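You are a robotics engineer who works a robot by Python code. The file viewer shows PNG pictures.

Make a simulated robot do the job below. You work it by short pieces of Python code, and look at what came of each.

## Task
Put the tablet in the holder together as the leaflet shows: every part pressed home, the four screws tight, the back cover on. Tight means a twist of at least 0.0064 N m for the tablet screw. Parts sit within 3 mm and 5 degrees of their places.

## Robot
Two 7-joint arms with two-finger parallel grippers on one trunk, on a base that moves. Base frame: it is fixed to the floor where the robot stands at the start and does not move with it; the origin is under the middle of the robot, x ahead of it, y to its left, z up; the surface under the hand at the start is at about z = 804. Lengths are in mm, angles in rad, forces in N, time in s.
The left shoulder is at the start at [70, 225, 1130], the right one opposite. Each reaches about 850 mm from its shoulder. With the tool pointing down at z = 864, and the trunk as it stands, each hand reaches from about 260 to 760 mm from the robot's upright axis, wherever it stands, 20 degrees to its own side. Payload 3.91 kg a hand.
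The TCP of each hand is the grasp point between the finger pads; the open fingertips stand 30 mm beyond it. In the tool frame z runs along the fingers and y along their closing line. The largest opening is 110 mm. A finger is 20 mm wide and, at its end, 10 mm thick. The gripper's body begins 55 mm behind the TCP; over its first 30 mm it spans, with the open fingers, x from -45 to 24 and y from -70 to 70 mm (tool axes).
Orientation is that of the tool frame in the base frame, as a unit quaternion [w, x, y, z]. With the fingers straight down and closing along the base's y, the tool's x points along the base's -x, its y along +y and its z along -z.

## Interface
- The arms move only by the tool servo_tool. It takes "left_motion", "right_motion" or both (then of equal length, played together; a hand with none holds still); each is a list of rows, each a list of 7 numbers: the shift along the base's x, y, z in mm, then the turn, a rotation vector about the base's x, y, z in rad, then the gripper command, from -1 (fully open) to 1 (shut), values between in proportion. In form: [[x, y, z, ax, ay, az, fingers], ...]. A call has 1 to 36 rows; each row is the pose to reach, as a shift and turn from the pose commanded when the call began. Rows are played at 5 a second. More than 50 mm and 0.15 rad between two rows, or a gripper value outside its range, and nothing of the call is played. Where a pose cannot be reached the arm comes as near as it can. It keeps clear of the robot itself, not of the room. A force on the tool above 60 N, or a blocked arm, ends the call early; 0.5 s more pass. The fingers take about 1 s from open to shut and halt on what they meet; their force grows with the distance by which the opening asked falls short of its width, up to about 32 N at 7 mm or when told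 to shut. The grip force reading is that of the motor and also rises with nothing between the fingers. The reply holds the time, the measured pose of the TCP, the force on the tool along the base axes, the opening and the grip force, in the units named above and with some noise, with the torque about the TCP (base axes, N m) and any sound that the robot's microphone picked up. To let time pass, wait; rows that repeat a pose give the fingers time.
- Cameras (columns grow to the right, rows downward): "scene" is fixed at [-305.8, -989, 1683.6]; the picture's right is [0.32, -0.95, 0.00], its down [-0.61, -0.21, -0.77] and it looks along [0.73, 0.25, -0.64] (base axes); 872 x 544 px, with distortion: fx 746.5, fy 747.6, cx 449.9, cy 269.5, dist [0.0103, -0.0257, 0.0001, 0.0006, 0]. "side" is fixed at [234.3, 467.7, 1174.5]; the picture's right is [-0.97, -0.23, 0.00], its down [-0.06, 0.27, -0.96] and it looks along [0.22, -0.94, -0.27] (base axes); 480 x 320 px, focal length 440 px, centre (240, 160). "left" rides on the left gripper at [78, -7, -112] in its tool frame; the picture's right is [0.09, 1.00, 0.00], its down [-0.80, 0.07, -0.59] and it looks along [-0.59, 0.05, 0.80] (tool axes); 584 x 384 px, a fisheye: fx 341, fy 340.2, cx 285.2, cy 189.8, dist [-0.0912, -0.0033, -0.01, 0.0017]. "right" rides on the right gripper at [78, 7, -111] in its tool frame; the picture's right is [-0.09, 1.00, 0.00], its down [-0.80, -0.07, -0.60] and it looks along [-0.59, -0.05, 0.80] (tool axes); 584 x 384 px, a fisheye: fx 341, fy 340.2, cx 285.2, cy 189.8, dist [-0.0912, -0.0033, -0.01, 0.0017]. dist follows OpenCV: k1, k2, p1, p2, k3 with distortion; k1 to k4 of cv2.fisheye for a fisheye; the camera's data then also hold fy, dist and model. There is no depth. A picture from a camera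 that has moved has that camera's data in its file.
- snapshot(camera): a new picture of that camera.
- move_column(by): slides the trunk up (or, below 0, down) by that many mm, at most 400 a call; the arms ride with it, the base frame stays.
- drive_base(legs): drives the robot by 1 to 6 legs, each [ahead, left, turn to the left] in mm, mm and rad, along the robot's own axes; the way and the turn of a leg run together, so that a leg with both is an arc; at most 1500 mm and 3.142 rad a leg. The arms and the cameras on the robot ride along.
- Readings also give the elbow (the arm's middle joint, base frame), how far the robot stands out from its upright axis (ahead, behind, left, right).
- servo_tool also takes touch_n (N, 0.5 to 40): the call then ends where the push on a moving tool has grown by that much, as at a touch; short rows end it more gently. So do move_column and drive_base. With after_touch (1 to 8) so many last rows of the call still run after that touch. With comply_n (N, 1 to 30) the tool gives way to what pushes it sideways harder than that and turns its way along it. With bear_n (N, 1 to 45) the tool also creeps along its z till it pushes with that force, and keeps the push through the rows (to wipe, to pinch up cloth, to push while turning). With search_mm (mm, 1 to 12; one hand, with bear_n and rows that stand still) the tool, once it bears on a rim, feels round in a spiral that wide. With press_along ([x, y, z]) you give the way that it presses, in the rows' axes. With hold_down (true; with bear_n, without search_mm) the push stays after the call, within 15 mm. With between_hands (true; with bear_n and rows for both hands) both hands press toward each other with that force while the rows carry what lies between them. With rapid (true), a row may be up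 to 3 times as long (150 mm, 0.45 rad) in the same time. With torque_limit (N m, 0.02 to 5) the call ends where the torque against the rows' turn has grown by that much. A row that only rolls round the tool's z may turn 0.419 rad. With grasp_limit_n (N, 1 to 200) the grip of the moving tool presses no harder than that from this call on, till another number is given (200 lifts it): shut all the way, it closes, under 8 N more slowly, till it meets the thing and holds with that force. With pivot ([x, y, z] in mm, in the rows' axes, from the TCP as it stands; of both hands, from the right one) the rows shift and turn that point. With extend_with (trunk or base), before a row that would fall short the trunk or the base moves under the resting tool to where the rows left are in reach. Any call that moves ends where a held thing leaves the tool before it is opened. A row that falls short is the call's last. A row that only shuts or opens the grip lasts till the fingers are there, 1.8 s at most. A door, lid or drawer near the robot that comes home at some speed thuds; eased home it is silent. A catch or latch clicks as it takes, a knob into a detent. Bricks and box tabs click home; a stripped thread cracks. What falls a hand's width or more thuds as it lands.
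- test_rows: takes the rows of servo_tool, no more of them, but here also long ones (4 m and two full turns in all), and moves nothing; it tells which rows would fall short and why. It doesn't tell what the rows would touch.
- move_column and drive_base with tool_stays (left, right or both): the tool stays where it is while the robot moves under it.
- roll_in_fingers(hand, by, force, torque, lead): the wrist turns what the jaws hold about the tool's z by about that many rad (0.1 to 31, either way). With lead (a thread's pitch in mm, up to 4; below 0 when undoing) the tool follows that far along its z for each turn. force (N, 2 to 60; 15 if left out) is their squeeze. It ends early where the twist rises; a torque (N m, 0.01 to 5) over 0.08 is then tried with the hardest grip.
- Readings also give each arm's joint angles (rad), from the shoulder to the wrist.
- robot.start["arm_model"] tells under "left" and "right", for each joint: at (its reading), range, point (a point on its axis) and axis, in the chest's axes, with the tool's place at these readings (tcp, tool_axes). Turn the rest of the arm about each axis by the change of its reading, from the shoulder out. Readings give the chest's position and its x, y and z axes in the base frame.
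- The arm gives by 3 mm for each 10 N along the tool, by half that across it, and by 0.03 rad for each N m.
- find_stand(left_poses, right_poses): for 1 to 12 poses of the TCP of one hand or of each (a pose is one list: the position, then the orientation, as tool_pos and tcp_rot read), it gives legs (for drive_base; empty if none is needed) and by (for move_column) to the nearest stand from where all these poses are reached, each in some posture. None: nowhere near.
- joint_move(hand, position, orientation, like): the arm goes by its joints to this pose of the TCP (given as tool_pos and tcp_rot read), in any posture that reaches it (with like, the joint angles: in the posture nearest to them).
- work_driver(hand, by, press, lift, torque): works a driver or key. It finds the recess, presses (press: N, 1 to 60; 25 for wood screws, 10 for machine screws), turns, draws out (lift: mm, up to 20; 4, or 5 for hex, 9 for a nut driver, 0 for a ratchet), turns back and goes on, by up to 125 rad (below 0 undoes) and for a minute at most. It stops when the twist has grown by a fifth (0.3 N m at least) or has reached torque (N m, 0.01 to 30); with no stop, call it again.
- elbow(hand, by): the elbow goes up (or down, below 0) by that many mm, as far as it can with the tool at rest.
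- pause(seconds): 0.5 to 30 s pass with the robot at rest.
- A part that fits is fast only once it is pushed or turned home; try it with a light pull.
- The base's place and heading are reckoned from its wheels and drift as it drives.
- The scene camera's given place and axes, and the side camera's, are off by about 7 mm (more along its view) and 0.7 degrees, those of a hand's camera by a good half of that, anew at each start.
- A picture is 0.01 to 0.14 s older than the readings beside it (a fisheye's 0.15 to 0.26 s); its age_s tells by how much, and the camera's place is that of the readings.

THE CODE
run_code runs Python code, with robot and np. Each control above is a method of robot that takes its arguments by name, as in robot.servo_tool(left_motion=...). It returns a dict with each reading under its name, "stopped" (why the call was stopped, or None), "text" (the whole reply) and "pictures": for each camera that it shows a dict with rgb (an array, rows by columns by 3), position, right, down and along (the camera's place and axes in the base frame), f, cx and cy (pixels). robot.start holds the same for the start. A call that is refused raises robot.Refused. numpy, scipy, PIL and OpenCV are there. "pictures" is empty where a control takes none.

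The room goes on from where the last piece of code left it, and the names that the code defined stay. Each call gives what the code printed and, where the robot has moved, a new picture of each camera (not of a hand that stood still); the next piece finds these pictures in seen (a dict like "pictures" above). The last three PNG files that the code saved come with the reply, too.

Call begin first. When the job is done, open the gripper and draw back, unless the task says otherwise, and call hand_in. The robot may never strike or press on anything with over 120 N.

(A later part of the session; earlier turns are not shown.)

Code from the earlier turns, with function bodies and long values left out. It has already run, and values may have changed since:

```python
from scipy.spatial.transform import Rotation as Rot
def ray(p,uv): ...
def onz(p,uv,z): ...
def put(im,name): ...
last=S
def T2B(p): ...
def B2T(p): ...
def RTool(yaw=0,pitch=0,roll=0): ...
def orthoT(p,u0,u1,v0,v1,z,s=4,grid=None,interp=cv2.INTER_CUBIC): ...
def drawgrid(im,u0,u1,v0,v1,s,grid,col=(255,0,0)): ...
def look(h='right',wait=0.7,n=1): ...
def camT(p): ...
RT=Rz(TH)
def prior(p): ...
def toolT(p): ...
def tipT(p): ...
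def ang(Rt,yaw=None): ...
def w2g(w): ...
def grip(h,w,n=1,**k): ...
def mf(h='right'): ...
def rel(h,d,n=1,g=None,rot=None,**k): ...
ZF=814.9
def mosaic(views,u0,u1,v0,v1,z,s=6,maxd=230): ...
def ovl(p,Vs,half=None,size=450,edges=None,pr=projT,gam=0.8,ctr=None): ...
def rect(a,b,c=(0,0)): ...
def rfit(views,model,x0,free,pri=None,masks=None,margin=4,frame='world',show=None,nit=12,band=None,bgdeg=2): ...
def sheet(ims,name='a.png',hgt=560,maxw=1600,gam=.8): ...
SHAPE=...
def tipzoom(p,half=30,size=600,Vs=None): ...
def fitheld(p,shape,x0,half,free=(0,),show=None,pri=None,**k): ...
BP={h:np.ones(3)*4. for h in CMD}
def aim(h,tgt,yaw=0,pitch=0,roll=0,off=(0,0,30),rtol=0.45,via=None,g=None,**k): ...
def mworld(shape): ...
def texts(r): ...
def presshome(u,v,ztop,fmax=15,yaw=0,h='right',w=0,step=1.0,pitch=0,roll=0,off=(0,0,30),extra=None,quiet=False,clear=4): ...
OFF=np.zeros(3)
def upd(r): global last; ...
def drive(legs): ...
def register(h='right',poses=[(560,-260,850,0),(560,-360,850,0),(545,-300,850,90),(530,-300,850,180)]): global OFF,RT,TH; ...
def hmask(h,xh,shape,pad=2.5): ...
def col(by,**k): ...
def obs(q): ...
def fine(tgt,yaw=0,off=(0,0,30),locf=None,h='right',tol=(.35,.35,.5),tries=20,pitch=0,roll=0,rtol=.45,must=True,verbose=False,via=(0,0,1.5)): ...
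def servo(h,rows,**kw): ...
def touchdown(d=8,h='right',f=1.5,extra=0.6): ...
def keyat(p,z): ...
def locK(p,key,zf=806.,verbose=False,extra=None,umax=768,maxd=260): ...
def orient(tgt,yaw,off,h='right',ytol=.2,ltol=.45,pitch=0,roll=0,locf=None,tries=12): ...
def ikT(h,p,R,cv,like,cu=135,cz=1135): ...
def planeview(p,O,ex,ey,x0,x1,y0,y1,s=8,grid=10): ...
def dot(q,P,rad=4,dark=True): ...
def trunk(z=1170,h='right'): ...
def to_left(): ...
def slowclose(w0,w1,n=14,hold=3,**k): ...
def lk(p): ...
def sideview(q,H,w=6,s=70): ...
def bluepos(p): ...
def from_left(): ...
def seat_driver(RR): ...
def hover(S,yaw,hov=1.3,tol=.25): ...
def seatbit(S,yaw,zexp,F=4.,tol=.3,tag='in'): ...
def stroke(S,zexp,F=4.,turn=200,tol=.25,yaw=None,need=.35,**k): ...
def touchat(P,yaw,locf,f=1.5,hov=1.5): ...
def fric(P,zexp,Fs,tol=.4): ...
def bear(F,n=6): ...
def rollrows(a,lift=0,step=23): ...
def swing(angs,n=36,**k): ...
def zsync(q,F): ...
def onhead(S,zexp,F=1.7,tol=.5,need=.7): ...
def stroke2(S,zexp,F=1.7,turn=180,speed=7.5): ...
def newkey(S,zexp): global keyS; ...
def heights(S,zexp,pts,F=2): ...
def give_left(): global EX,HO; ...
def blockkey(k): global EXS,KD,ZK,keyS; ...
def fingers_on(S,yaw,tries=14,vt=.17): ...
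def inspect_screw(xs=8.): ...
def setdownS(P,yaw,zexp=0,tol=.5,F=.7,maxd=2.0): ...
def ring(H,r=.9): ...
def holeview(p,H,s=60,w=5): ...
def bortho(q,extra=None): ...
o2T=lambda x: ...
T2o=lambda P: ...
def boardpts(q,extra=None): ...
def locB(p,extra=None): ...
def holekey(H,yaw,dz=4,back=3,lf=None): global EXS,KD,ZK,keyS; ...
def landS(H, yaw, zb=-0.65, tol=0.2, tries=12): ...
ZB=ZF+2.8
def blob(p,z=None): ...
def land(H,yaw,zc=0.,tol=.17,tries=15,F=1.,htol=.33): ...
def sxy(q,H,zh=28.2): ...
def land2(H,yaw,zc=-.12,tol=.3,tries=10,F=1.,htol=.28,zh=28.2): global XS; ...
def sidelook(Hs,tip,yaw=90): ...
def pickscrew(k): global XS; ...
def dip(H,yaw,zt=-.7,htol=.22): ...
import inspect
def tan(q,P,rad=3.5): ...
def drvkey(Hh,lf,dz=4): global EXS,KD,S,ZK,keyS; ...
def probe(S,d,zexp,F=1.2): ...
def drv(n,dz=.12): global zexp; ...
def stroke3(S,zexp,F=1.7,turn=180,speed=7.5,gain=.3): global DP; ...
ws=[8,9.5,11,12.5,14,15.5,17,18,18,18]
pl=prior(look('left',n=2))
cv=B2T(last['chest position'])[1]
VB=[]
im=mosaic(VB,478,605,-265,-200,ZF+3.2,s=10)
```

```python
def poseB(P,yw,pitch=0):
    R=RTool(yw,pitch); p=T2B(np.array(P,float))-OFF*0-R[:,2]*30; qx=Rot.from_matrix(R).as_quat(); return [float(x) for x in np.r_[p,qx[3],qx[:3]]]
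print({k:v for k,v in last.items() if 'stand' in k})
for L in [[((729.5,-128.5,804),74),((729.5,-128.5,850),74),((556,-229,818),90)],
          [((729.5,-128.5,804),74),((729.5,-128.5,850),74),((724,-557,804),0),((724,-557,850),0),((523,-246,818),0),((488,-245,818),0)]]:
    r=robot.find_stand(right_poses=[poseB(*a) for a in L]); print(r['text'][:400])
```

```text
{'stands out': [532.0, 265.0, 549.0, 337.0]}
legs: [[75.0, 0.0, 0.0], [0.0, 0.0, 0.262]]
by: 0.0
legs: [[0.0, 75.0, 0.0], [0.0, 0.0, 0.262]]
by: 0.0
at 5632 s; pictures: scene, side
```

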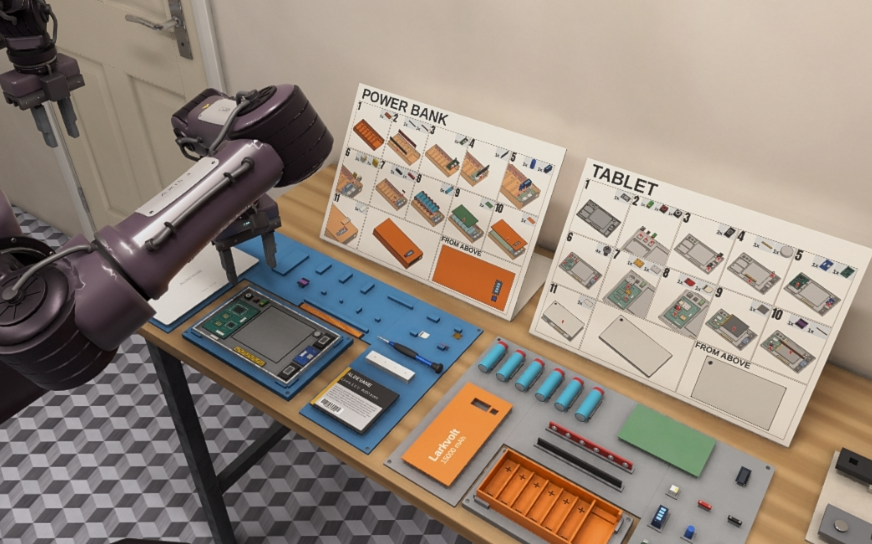

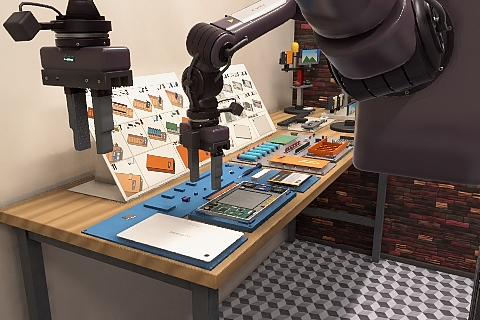

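```python
aim('right',(570,-330,900),74)
drive([[0,120,0]]); print(B2T(last['chest position']))
register(poses=[(545,-300,850,90),(550,-300,850,180),(555,-270,850,30),(560,-330,850,120)])
aim('right',(600,-230,870),74); aim('right',(729.5,-128.5,850),74); aim('right',(729.5,-118,822),74); pS=obs(prior(look('right',n=6)))
put(orthoT(pS,705,755,-155,-105,805,s=14,grid=10),'a.png')
```

```text
None [102.2, -116.0, -0.266]
[ 132.22  -82.71 1167.79]
[-0.57 -1.61 -0.5 ] [ 0.12  0.02 -0.05] 75 0.05
[ 0.39 -1.1   0.03] [-0.13  0.03 -0.2 ] 132 0.07
[-0.11 -0.06 -0.38] [-0.07  0.06 -0.13] 120 0.03
[-0.09 -1.65  0.67] [-0.02  0.02 -0.06] 86 0.05
TH -0.2609804068995082 OFF [ 4.33  0.9  -0.25]
at 5658 s; pictures: scene, right, left, side, a.png
```

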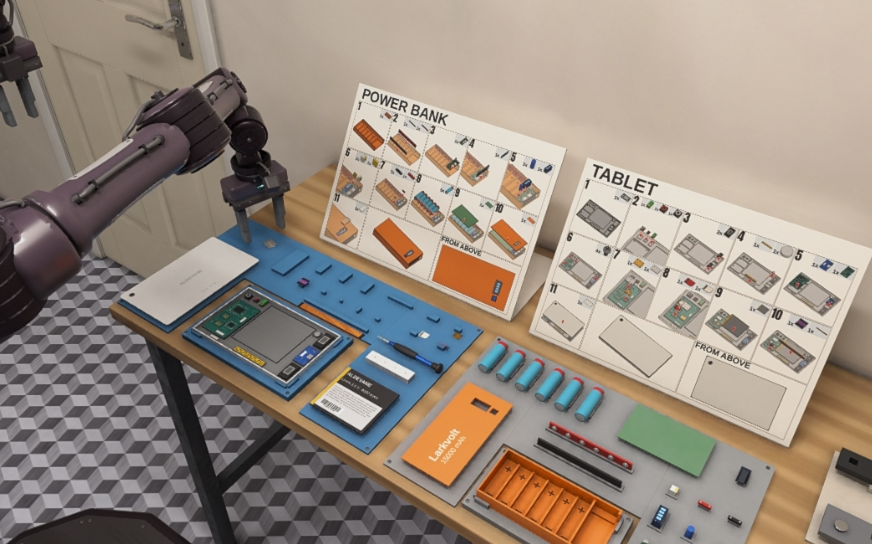

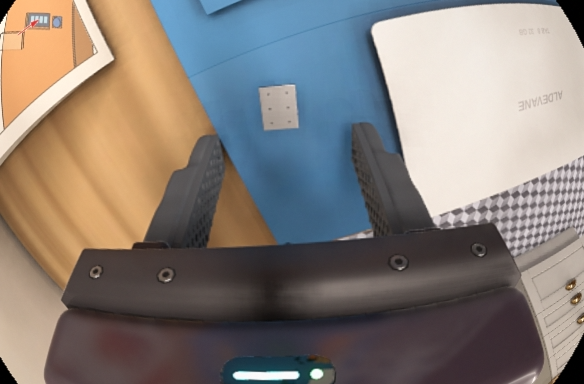

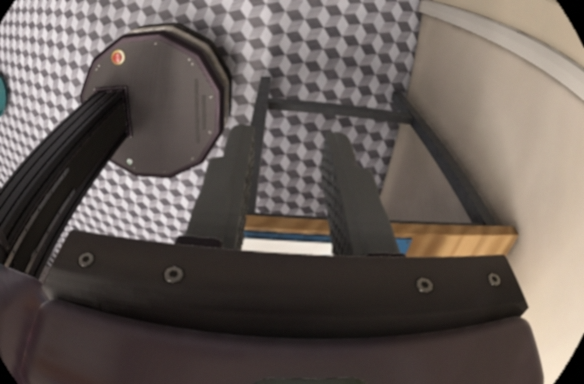

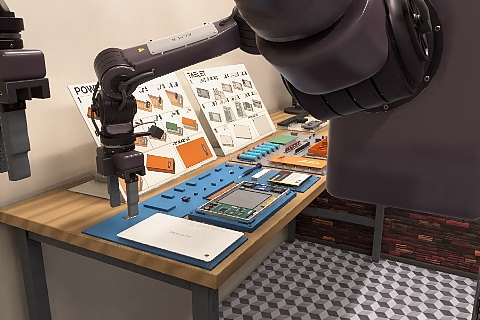

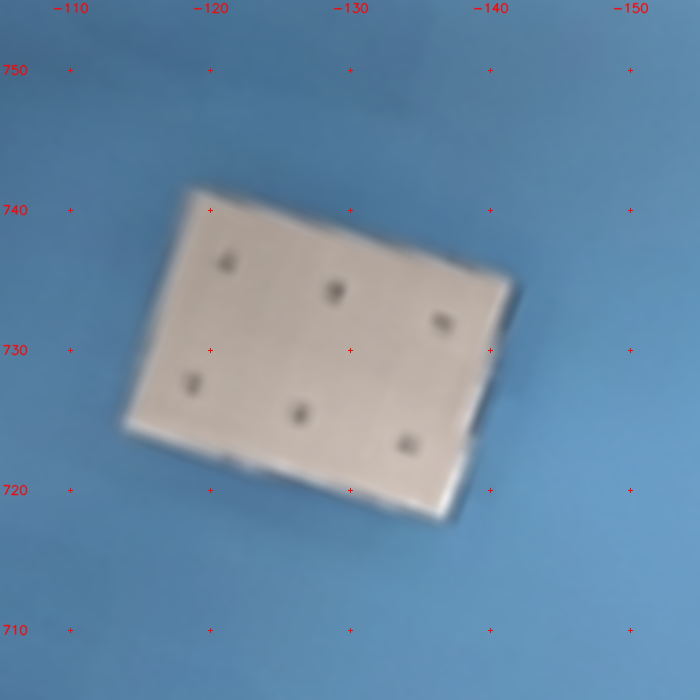

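```python
ZM=803.9
SHAPE['shS']=[(rect(18,24),0,1.3)]
x,sd,e=rfit([pS],mworld(SHAPE['shS']),[729.4,-127.8,ZM,-16,0,0],[0,1,3],pri=3); print(x,sd,e); xS=x; yw=90+x[3]
aim('right',(x[0],x[1],ZM+10),yw,g=w2g(27)); obs(prior(look('right'))); aim('right',(x[0],x[1],ZM+4),yw); p=obs(prior(look('right',n=3)))
x2,sd,e=rfit([p],mworld(SHAPE['shS']),x,[0,1,3],pri=3); print(x2,tipT(p))
p=touchdown(8); key=keyat(look('right',n=4),ZM)
x,sd,e=rfit([key],mworld(SHAPE['shS']),x,[0,1,3],pri=3); print(x,sd,e,tipT(key)); xS=x
lkk=lambda p:locK(p,key,zf=806,maxd=260)
rel('right',(0,0,5),n=2); q=obs(lkk(look('right'))); print(tipT(q),q['n'],q['rms'])
yd=(RT.T@RTool(yw))[:,1]
aim('right',np.r_[x[:2],ZM+4.5]+yd*10,yw); q=obs(lkk(look('right'))); p=touchdown(7); q=lkk(look('right',n=3)); print('top',tipT(q),mf(),q['n'],q['rms'],ang(toolT(q)[1]),ang(toolT(key)[1]))
rel('right',(0,0,5),n=2); q=obs(lkk(look('right')))
sheet([tipzoom(key,half=60)])
```

```text
[ 729.53 -127.93  803.9   -15.55    0.      0.  ] [0.02 0.02 0.11] 10.551047270388338
[ 730.35 -127.11  803.9   -15.86    0.      0.  ] [ 729.83 -127.76  808.19]
touch: read z 802.9 [ 0.96 -1.02  1.89]
[ 729.12 -128.38  803.9   -16.      0.      0.  ] [0.01 0.02 0.11] 12.420425827036976 [ 729.6  -129.09  803.9 ]
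[ 729.65 -129.53  808.61] 28 0.13253352034514876
top [ 718.54 -126.3   805.61] [0.2  0.14 2.24] 21 0.3033200477740175 [74.13  0.07  0.22] [74.14  0.07  0.22]
at 5675 s; pictures: scene, right, side, a.png
```

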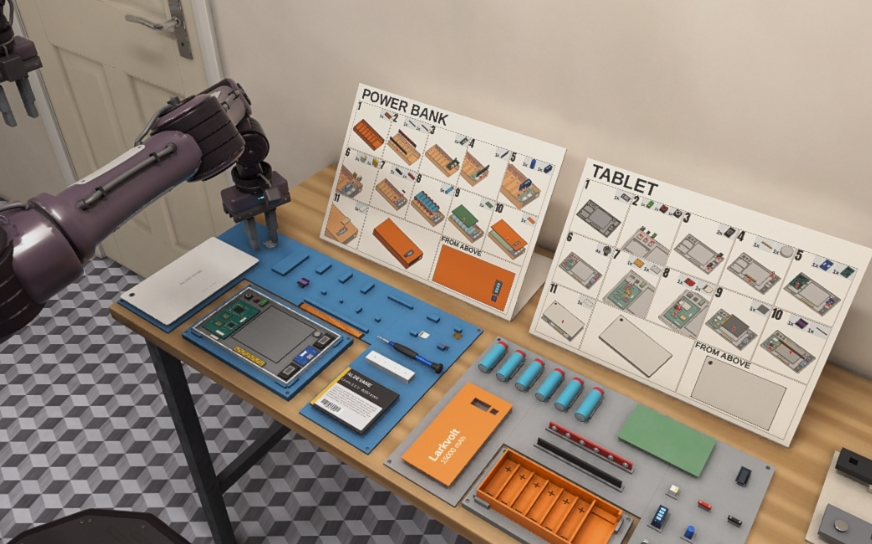

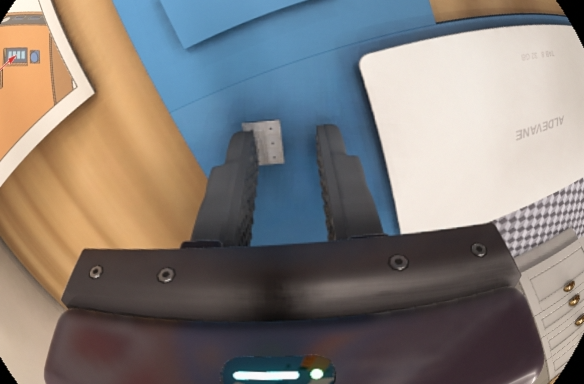

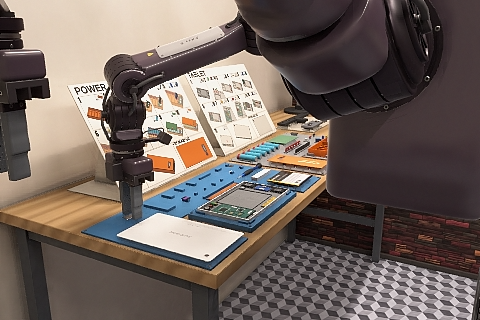

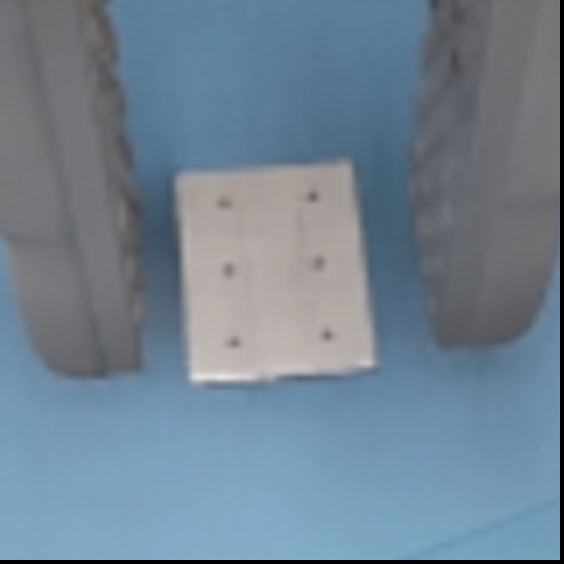

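```python
SHAPE['shS']=[(rect(18,24),0,1.5)]
x,sd,e=rfit([key],mworld(SHAPE['shS']),xS,[0,1,3],pri=3); xS=x; yw=90+x[3]; tg=np.r_[x[:2],ZM+.45]
aim('right',tg+[0,0,4],yw); obs(lkk(look('right'))); grip('right',22); obs(lkk(look('right')))
q=fine(tg,yw,locf=lkk,tol=(.45,.45,.22))
r=slowclose(22,12,n=10,hold=4,grasp_limit_n=12); q=lkk(look('right',n=3)); print(last['right_grip_width'],last['right_grip_force'],tipT(q)-tg,mf())
sheet([tipzoom(q,half=50)])
```

```text
Traceback (most recent call last):
  File "code240", line 4, in <module>
    q=fine(tg,yw,locf=lkk,tol=(.45,.45,.22))
  File "code71", line 20, in fine
    if must: raise RuntimeError('fine did not settle %s %s'%(e,mf(h)))
             ^^^^^^^^^^^^^^^^^^^^^^^^^^^^^^^^^^^^^^^^^^^^^^^^^^^^^^^^^
RuntimeError: fine did not settle [-0.61  0.55 -0.37] [1.15 0.77 3.64]
at 5712 s; pictures: scene, right, side
```

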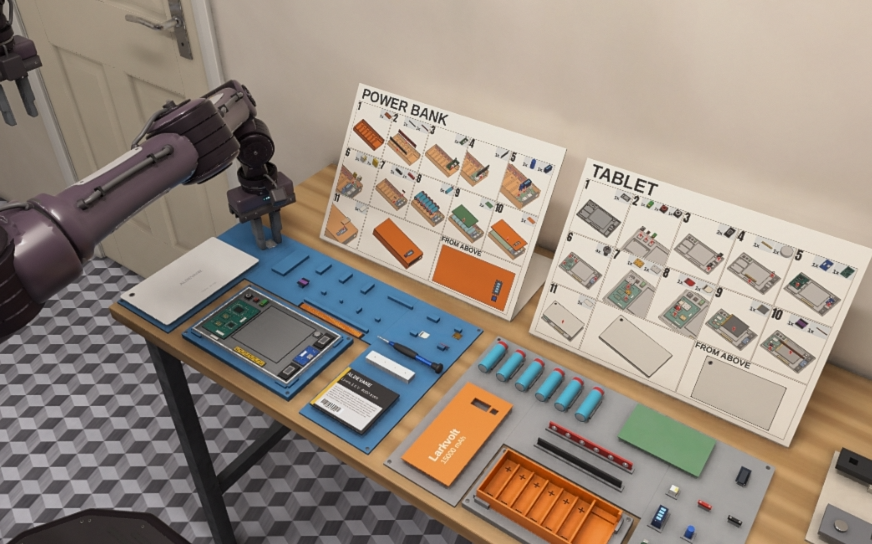

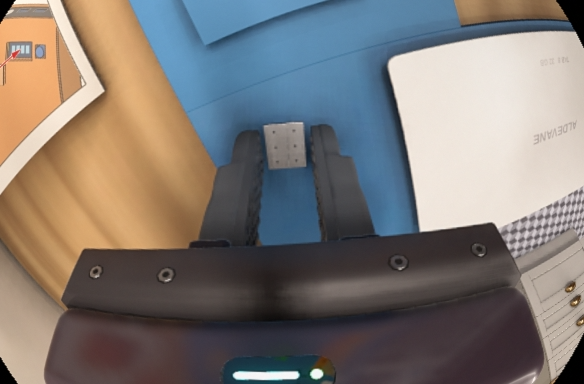

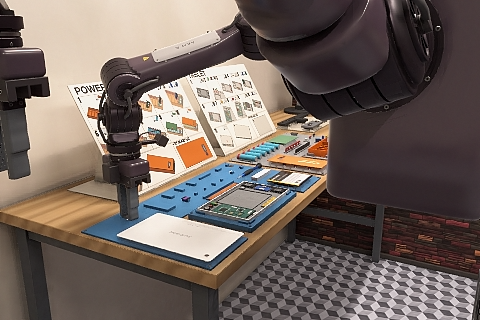

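```python
def setz(tg,locf,off=(0,0,30),tol=.15,tries=14,h='right',xy=1.2):
    off=np.array(off,float)
    for i in range(tries):
        q=locf(look(h,n=2)); t,R=toolT(q); e=t+R@off-tg; f=mf(h)[2]
        if abs(e[2])<tol and f<.9: break
        d=-e[2]+(max(f,0)/3. if f>.9 else 0)
        if abs(d)<.5: col(1.2); col(-1.2+d)
        else: col(d)
    else: raise RuntimeError('setz %s %s'%(e,mf(h)))
    q['err']=e; print('setz',i,e,mf(h),q['n']); return q
rel('right',(0,0,4),n=2); BP['right']=np.ones(3)*1.; obs(lkk(look('right')))
q=fine(tg+[0,0,1.5],yw,locf=lkk,tol=(.6,.6,.7)); q=setz(tg,lkk)
r=slowclose(22,12,n=10,hold=4,grasp_limit_n=12); q=lkk(look('right',n=3)); print(last['right_grip_width'],last['right_grip_force'],tipT(q)-tg,mf())
sheet([tipzoom(q,half=50)])
```

```text
fine 1 [ 0.01  0.55 -0.25] [74.14 -0.23  0.22] n 22 0.15 F [-0.02  0.21  0.16]
setz 2 [-0.37  0.36 -0.13] [-0.65 -0.28  0.53] 22
17.3 9.9 [ 0.03 -0.04 -0.27] [0.22 0.2  0.06]
at 5723 s; pictures: scene, right, side, a.png
```

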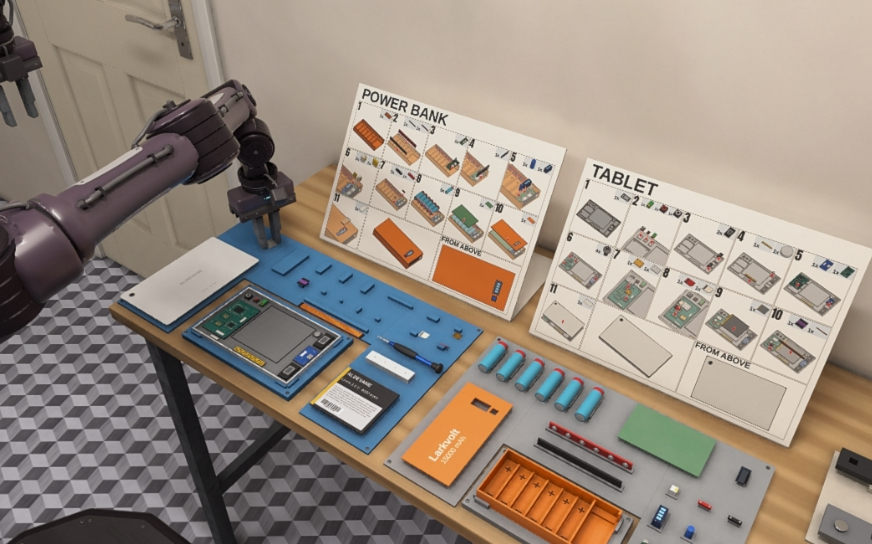

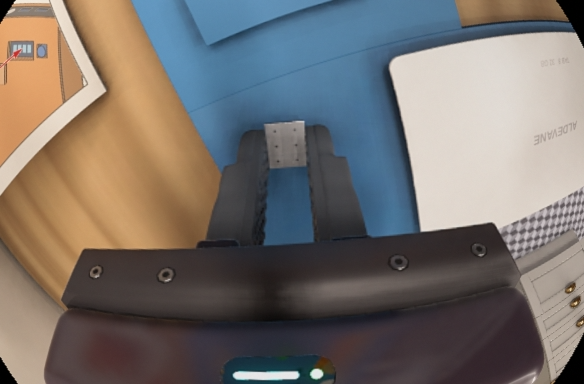

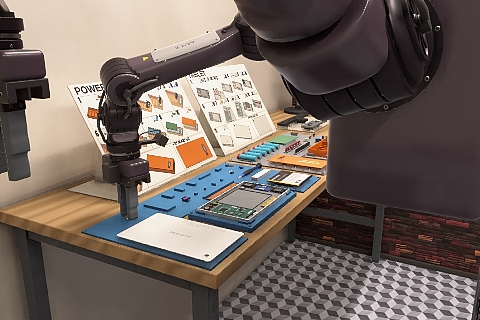

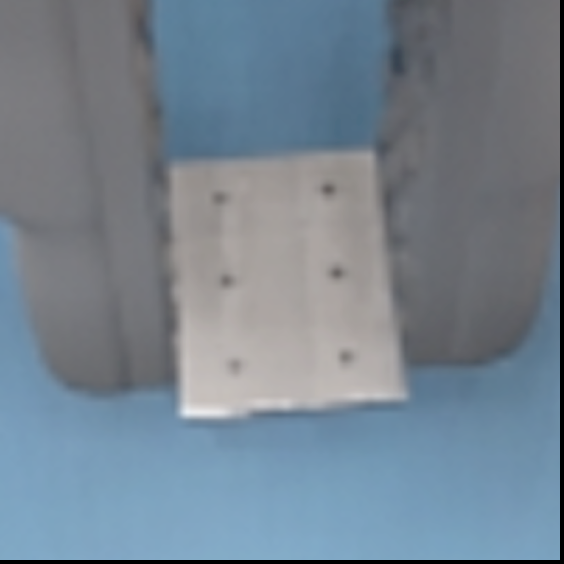

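```python
rel('right',(0,0,12),n=6); p=look('right',n=5); print(last['right_grip_width'])
shH=[(rect(24,18),0,1.5)]; sh=[]
xh,sd,e=fitheld(p,shH,np.array([0,-.2,30.2,0,0,0.]),9,free=(0,),show=sh,bgdeg=1); print(xh,sd,e)
pz=prior(p); t,R=toolT(pz)
sheet([planeview(pz,t+R@[0,0,xh[2]-1.5],R[:,1],R[:,0],-14,14,-16,16,s=20,grid=4)]+sh,hgt=640)
```

```text
17.3
[-0.05 -0.2  30.2   0.    0.    0.  ] [0.02] 17.540372746218274
at 5726 s; pictures: scene, right, side, a.png
```

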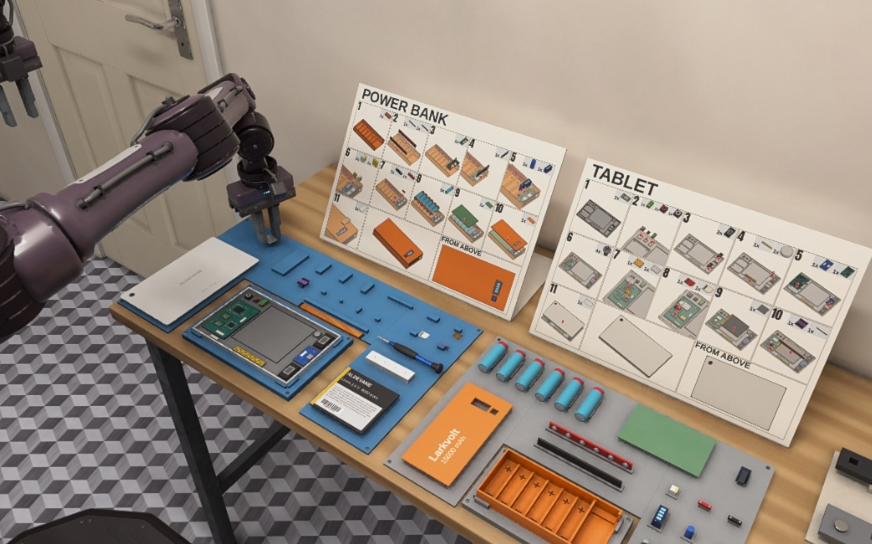

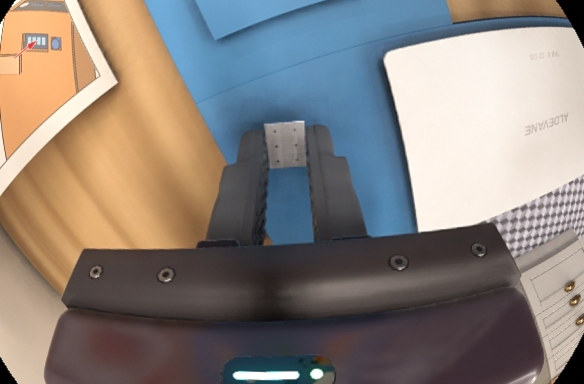

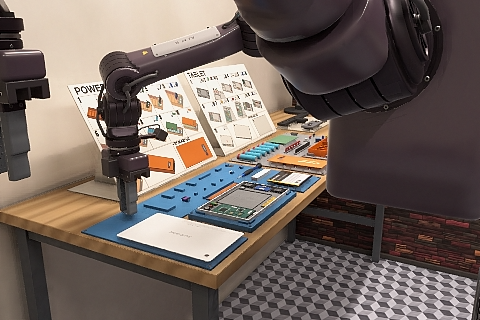

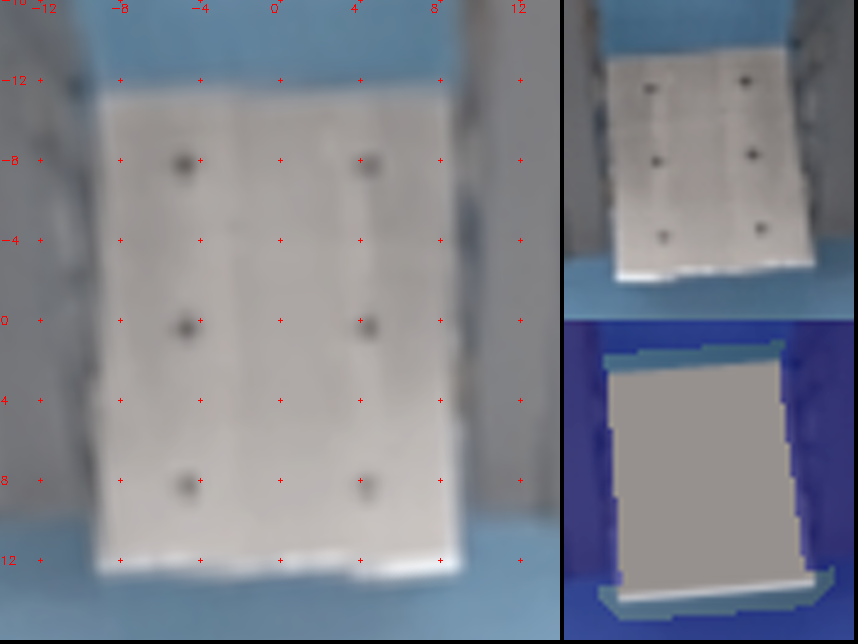

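```python
EX=hmask('right',xh,shH); lB=lambda p:locB(p,EX)
TG=np.array([556.3,-229.08,ZB+1.15])
aim('right',(700,-160,850),80); aim('right',(600,-229,850),90); trunk(1165)
aim('right',TG+[0,0,14],90,off=xh[:3]); obs(lB(look('right')))
q=orient(TG+[0,0,4],90,xh[:3],locf=lB)
def seatdown(TG,yaw,lf,off,htol=.2,tol=.25,tries=10,zh=1.4,F=1.0,dzmax=1.5):
    off=np.array(off,float)
    def er(q): t,R=toolT(q); return t+R@off-TG
    for j in range(tries):
        for i in range(25):
            aim('right',TG+[0,0,zh],yaw,off=off,via=np.array([0,0,1.5])); q=obs(lf(look('right'))); e=er(q)
            if mf()[2]>.9: rel('right',(0,0,3),n=2); BP['right'][2]=4; obs(lf(look('right'))); continue
            if np.hypot(*e[:2])<htol*1.6 and e[2]>.3: break
        else: continue
        dz=max(e[2],.6); col(-dz)
        for i in range(4):
            q=lf(look('right',n=3)); e=er(q); f=mf(); print('  down',e,ang(toolT(q)[1]),f,q['n'])
            if f[2]>F or np.hypot(*e[:2])>tol*1.7 or e[2]<-dzmax: break
            col(-.5); dz+=.5
        if np.hypot(*e[:2])<tol and (f[2]>F or e[2]<-dzmax): q['err']=e; return q
        col(dz+.5)
    raise RuntimeError('not centred')
q=seatdown(TG,90,lB,xh[:3])
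F1=np.c_[rect(19.4,25.4)+TG[:2],np.full(4,TG[2])]
sheet([tipzoom(q,half=45,Vs=[F1])])
```

```text
orient 1 [-0.26  0.03  0.15]
  down [ 0.37  0.05 -0.05] [90.14 -0.06 -0.2 ] [ 0.23  0.05 -0.13] 115
  down [ 0.39  0.02 -0.01] [90.13 -0.05 -0.19] [ 0.09 -0.32 -0.05] 115
  down [ 0.56  0.07 -0.27] [90.12 -0.02 -0.2 ] [-0.04  0.27  0.74] 113
  down [ 0.21  0.   -0.  ] [90.15 -0.09 -0.19] [-0.15 -0.02  0.04] 115
  down [-0.45 -0.49 -0.32] [90.14 -0.04 -0.24] [-0.21  0.08  0.9 ] 114
  down [ 0.12 -0.27  0.62] [90.13 -0.01 -0.16] [0.11 0.03 0.19] 114
  down [ 0.3  -0.3   0.01] [90.14 -0.05 -0.14] [0.14 0.08 0.2 ] 115
  down [-0.05  0.63 -0.33] [90.15 -0.03 -0.18] [0.05 0.06 1.46] 115
  down [ 0.04 -0.1   0.07] [90.11 -0.13 -0.28] [-0.14  0.44  0.11] 114
  down [ 0.05 -0.13  0.09] [90.1  -0.12 -0.27] [0.13 0.19 0.03] 114
  down [ 0.35 -0.03 -0.28] [90.08  0.1   0.06] [-0.18 -0.08  1.8 ] 114
  down [ 0.18  0.3  -0.05] [90.09  0.14  0.03] [ 0.17  0.03 -0.24] 115
  down [ 0.17  0.28 -0.05] [90.09  0.14  0.04] [-0.08  0.26 -0.12] 115
  down [ 0.28  0.3  -0.31] [90.08  0.08  0.01] [0.23 0.01 1.13] 115
  down [ 0.29 -0.02 -0.24] [90.07  0.09  0.07] [-0.04 -0.04  0.3 ] 114
  down [ 0.22 -0.14 -0.31] [90.03  0.06  0.08] [0.4  0.5  1.65] 114
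  down [ 0.1  -0.05  0.73] [90.02  0.16 -0.  ] [ 0.09  0.1  -0.68] 115
  down [ 0.02  0.33 -0.2 ] [90.02  0.12  0.01] [ 0.01 -0.36  0.22] 115
  down [ 0.12  0.36 -0.33] [90.02  0.09  0.01] [ 0.25 -0.38  1.08] 115
  down [-0.71  0.56 -0.18] [90.04  0.1  -0.03] [-0.04  0.05 -0.09] 115
  down [-0.45 -0.01 -0.25] [90.01  0.12  0.09] [-0.14  0.05  0.32] 113
Traceback (most recent call last):
  File "code243", line 23, in <module>
    q=seatdown(TG,90,lB,xh[:3])
  File "code243", line 22, in seatdown
    raise RuntimeError('not centred')
RuntimeError: not centred
at 5834 s; pictures: scene, right, left, side
```

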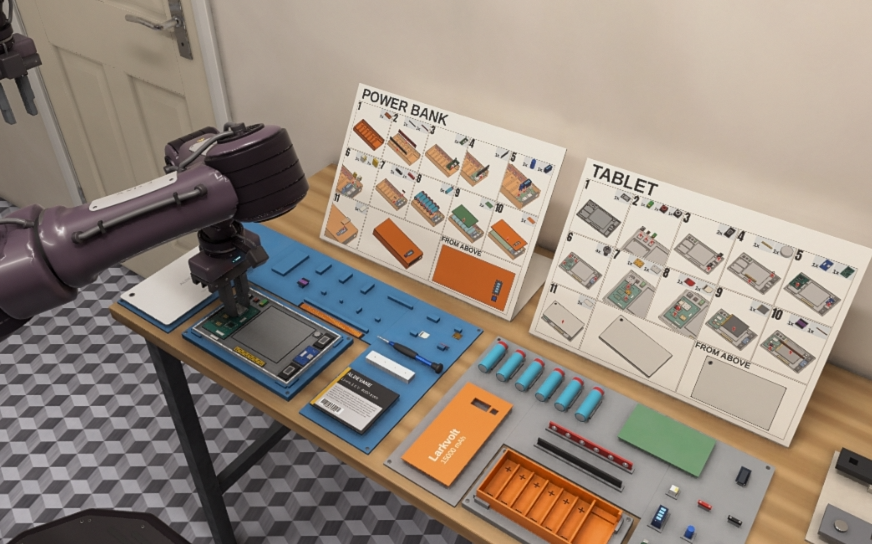

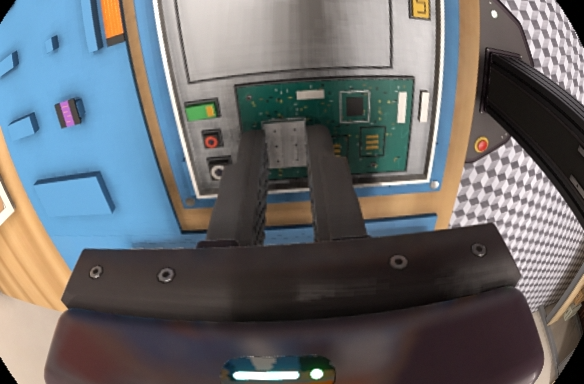

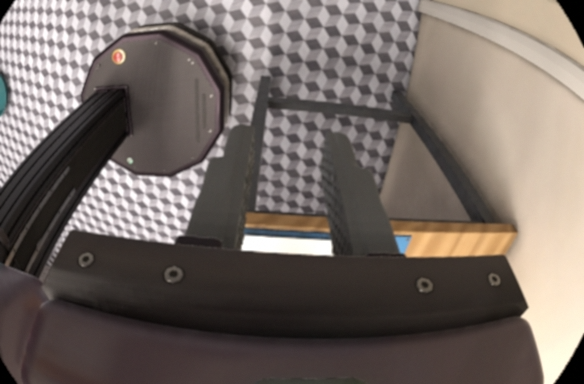

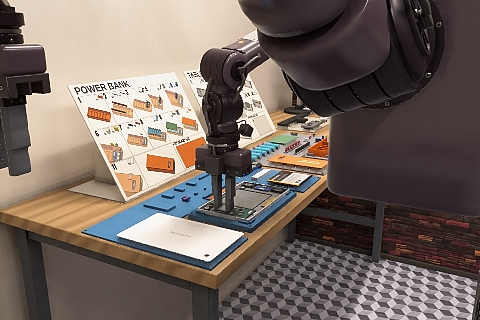

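```python
def seatdown(TG,yaw,lf,off,htol=.32,tol=.24,tries=14,zh=1.3,F=1.0,dzmax=1.5,zc=-.3):
    off=np.array(off,float); bias=np.zeros(3)
    def er(q): t,R=toolT(q); return t+R@off-TG
    for j in range(tries):
        if abs(last['chest position'][2]-1160)>25: rel('right',(0,0,3),n=2); trunk(1165); obs(lf(look('right')))
        for i in range(25):
            aim('right',TG+[0,0,zh]-bias,yaw,off=off,via=np.array([0,0,1.5])); q=obs(lf(look('right'))); e=er(q)
            if mf()[2]>.9: rel('right',(0,0,3),n=2); BP['right'][2]=4; obs(lf(look('right'))); continue
            if np.hypot(*(e+bias)[:2])<htol and e[2]>.3: break
        else: continue
        e0=e; dz=e[2]-zc+.55; col(-dz)
        for i in range(4):
            q=lf(look('right',n=3)); e=er(q); f=mf(); print('  down',e,ang(toolT(q)[1]),f,q['n'])
            if f[2]>F or np.abs(e[:2]).max()>tol*1.7 or e[2]<-dzmax: break
            col(-.6); dz+=.6
        if np.abs(e[:2]).max()<tol and (f[2]>F or e[2]<-dzmax): q['err']=e; return q
        bias[:2]+=.3*((e-e0)[:2]-bias[:2]); col(dz+.5)
    raise RuntimeError('not centred')
rel('right',(0,0,4),n=2); trunk(1165); obs(lB(look('right')))
p=look('right',n=4); print(fitheld(p,shH,xh,9,free=(0,),bgdeg=1)[0],last['right_grip_width'])
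q=seatdown(TG,90,lB,xh[:3])
F1=np.c_[rect(19.4,25.4)+TG[:2],np.full(4,TG[2])]
sheet([tipzoom(q,half=45,Vs=[F1])])
```

```text
[ 0.46 -0.2  30.2   0.    0.    0.  ] 17.3
  down [-0.03 -0.26 -0.34] [90.07  0.06 -0.01] [-0.31 -0.26  0.58] 114
  down [-0.03 -0.26 -0.35] [90.07  0.05 -0.01] [-0.52 -0.39  1.82] 114
  down [ 0.   -0.2  -0.31] [90.05  0.13  0.02] [ 0.2  -0.28  1.25] 114
at 5884 s; pictures: scene, side, a.png
```

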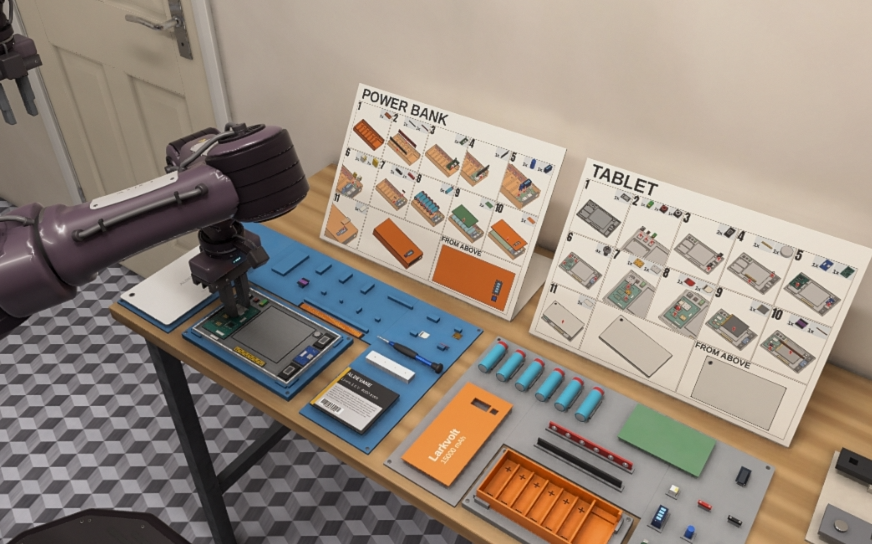

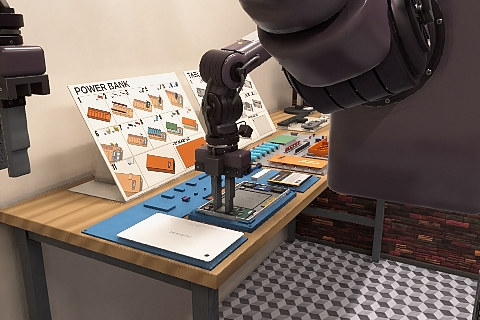

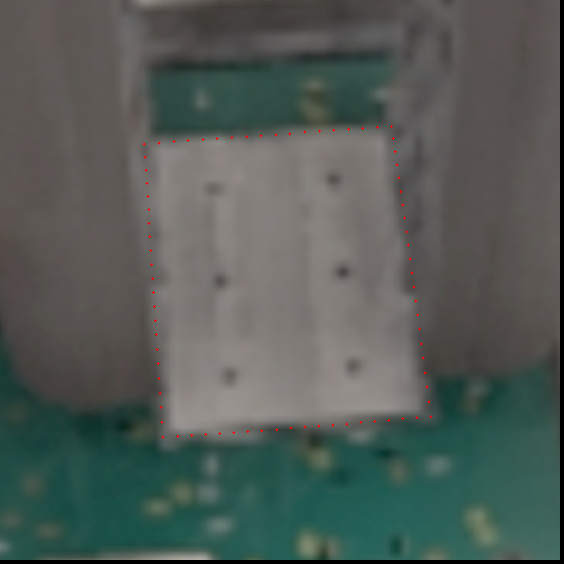

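```python
def tooldots(q,P):
    t,R=toolT(q); out=[]
    for a in P:
        c=dot(q,t+R@a,rad=2.5)
        if c is None: continue
        C=q['position']; d=ray(q,c[None])[0]; Ct=R.T@(B2T(C)-t); dt=R.T@B2T(d); out.append((Ct+dt*(a[2]-Ct[2])/dt[2]-a)[:2])
    return np.array(out)
DS=np.array([[a,b,28.7] for a in (-8,0,8) for b in (-4.5,4.5)])
d0=tooldots(pz,DS).mean(0); d1=tooldots(q,DS).mean(0); print(d0,d1)
if np.abs(d1-d0).max()<.25:
    slowclose(14,22,n=10,hold=3); q=lB(look('right',n=3)); print(last['right_grip_width'],texts(last),mf())
    col(6); q=obs(locB(look('right',n=5)))
    W=np.array([B2T(onz(q,dot(q,TG+[b,a,0],rad=2.5)[None],ZB+1.2)) for a in (-8,0,8) for b in (-4.5,4.5)]); print(W.mean(0)-TG,np.round(W[:,:2]-TG[:2],2).T)
    sheet([ovl(q,[F1],half=36,size=600),orthoT(q,542,570,-246,-212,ZB+1.2,s=20,grid=5)],hgt=600)
```

```text
[ 0.32 -0.16] [ 0.36 -0.16]
22.1 [] [-0.54 -0.04  1.6 ]
[0.05 0.5  0.05] [[-4.38  4.47 -4.45  4.46 -4.48  4.65]
 [-7.55 -7.51  0.48  0.48  8.52  8.56]]
at 5890 s; pictures: scene, right, left, side, a.png
```

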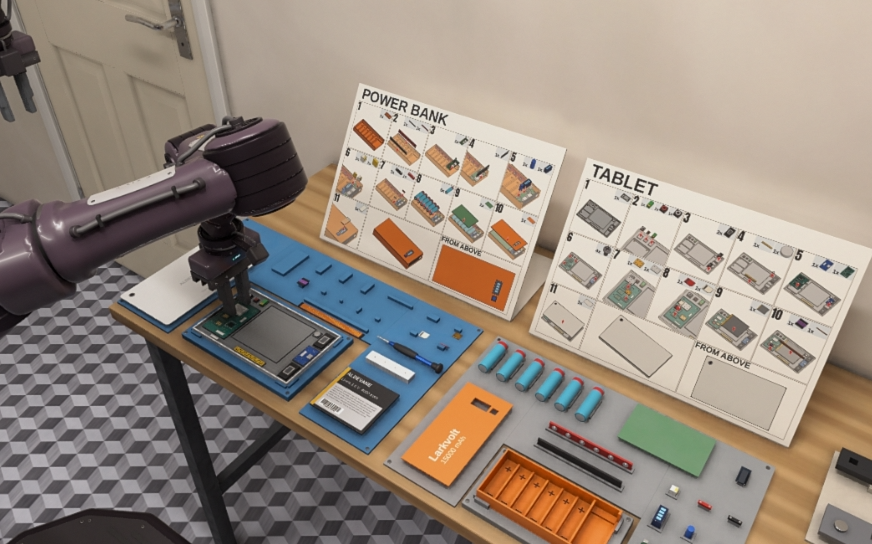

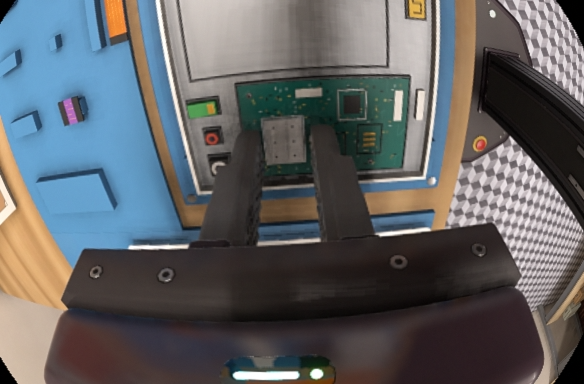

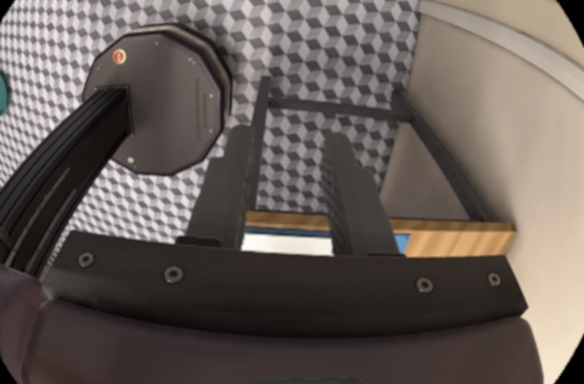

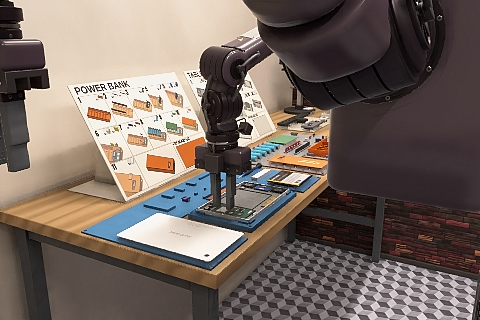

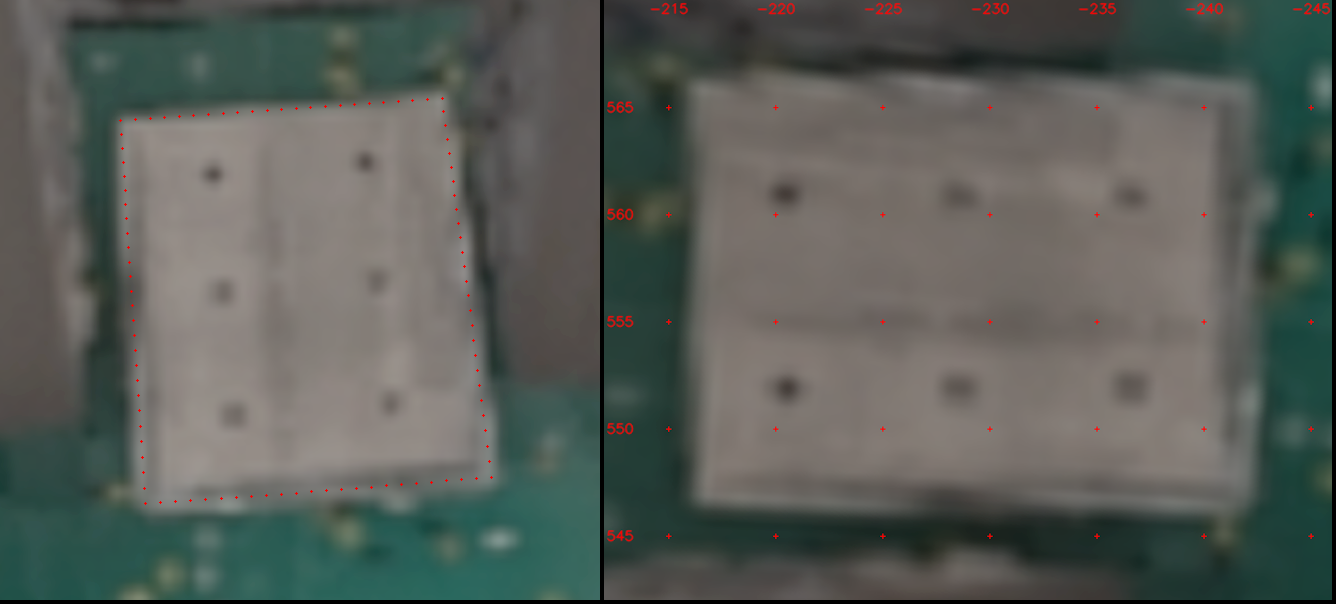

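```python
VS=[q]; EX=None
rel('right',(0,0,12),n=2); grip('right',70)
for P,yw in [((556,-229,835),180),((556,-240,832),270),((556,-229,835),180),((556,-229,835),90),((566,-229,835),10)]:
    aim('right',P,yw)
    if yw!=90 and (yw!=180 or len(VS)==1): VS.append(obs(locB(look('right',n=4))))
def tri(VS,P,rad=2.5,zs=None):
    A=np.zeros((3,3)); b=np.zeros(3); n=0
    for v in VS:
        c=dot(v,P,rad=rad)
        if c is None: continue
        d=B2T(ray(v,c[None])[0]); d/=np.linalg.norm(d); M=np.eye(3)-np.outer(d,d); A+=M; b+=M@camT(v)[0]; n+=1
    return np.linalg.solve(A,b) if n>1 else np.full(3,np.nan)
W=np.array([tri(VS,np.r_[TG[:2],ZB+1.8]+[b,a,0]) for a in (-8,0,8) for b in (-4.5,4.5)]); print(np.round(W-np.r_[TG[:2],ZB],2).T,np.nanmean(W,0)-np.r_[TG[:2],ZB])
sheet([orthoT(v,542,570,-246,-212,ZB+1.2,s=14,grid=5) for v in VS],hgt=392,maxw=1000)
```

```text
[[-4.45  4.4  -4.47  4.44 -4.42  4.55]
 [-7.86 -7.9   0.09  0.03  8.07  8.26]
 [ 1.81  2.02  1.98  1.98  1.95  1.67]] [0.01 0.12 1.9 ]
at 5908 s; pictures: scene, right, side, a.png
```

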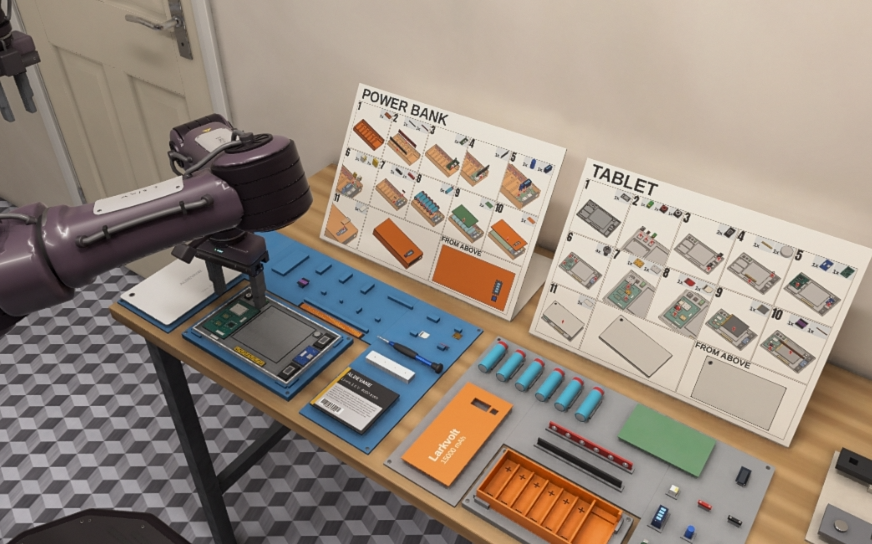

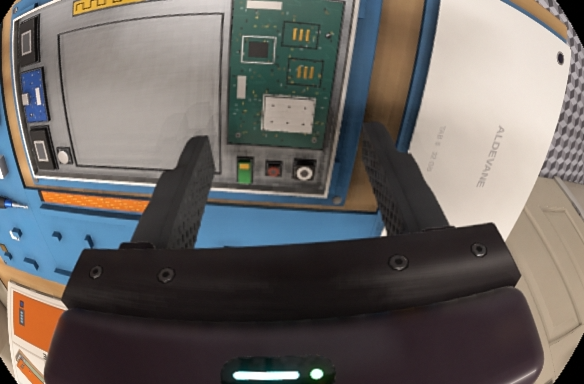

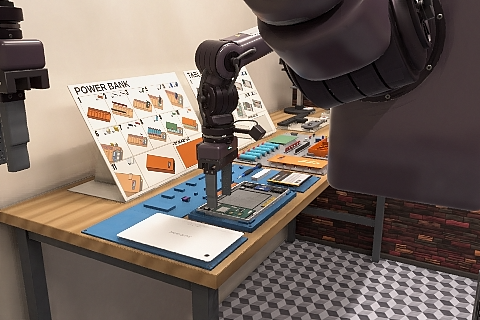

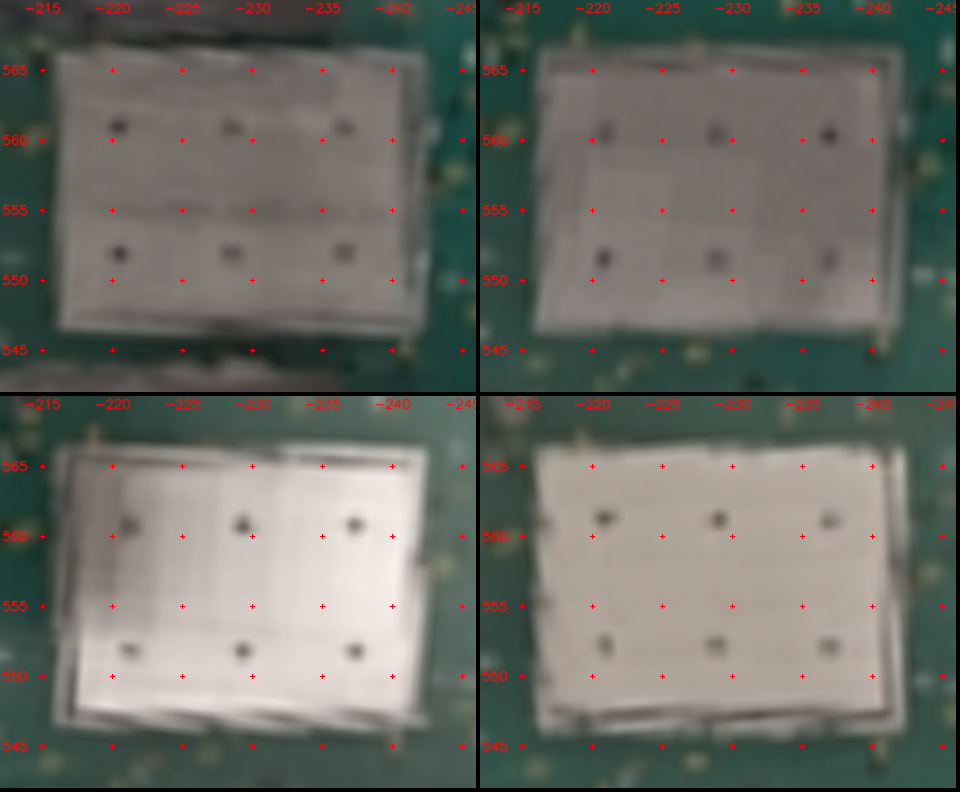

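```python
aim('right',(556.3,-229.1,840),90,g=1.); grip('right',0,grasp_limit_n=200,n=2)
q=presshome(556.3,-229.08,ZB+1.9,fmax=12,yaw=90)
```

```text
>> heard: snap
['heard: snap', "stopped in row 16 (right hand): the force on the tool changed by as much as was asked; the commanded pose now lies on the row's line, as far along as the tool got"]
  touch at [ 0.33 -0.1  -0.02] F [ 0.16 -0.25  1.99]
   at [ 0.35 -0.09 -0.07] F [1.21 0.7  3.95]
   at [ 0.35 -0.09 -0.14] F [-0.6   0.01  6.54]
   at [ 0.33 -0.11 -0.07] F [ 0.07 -0.7   8.83]
   at [ 0.34 -0.12 -0.1 ] F [-1.12  0.68 10.87]
   at [ 0.34 -0.11 -0.17] F [-0.83 -0.64 13.51]
  end [ 0.34 -0.11 -0.17] [-0.83 -0.64 13.51]
at 5925 s; pictures: scene, right, side
```

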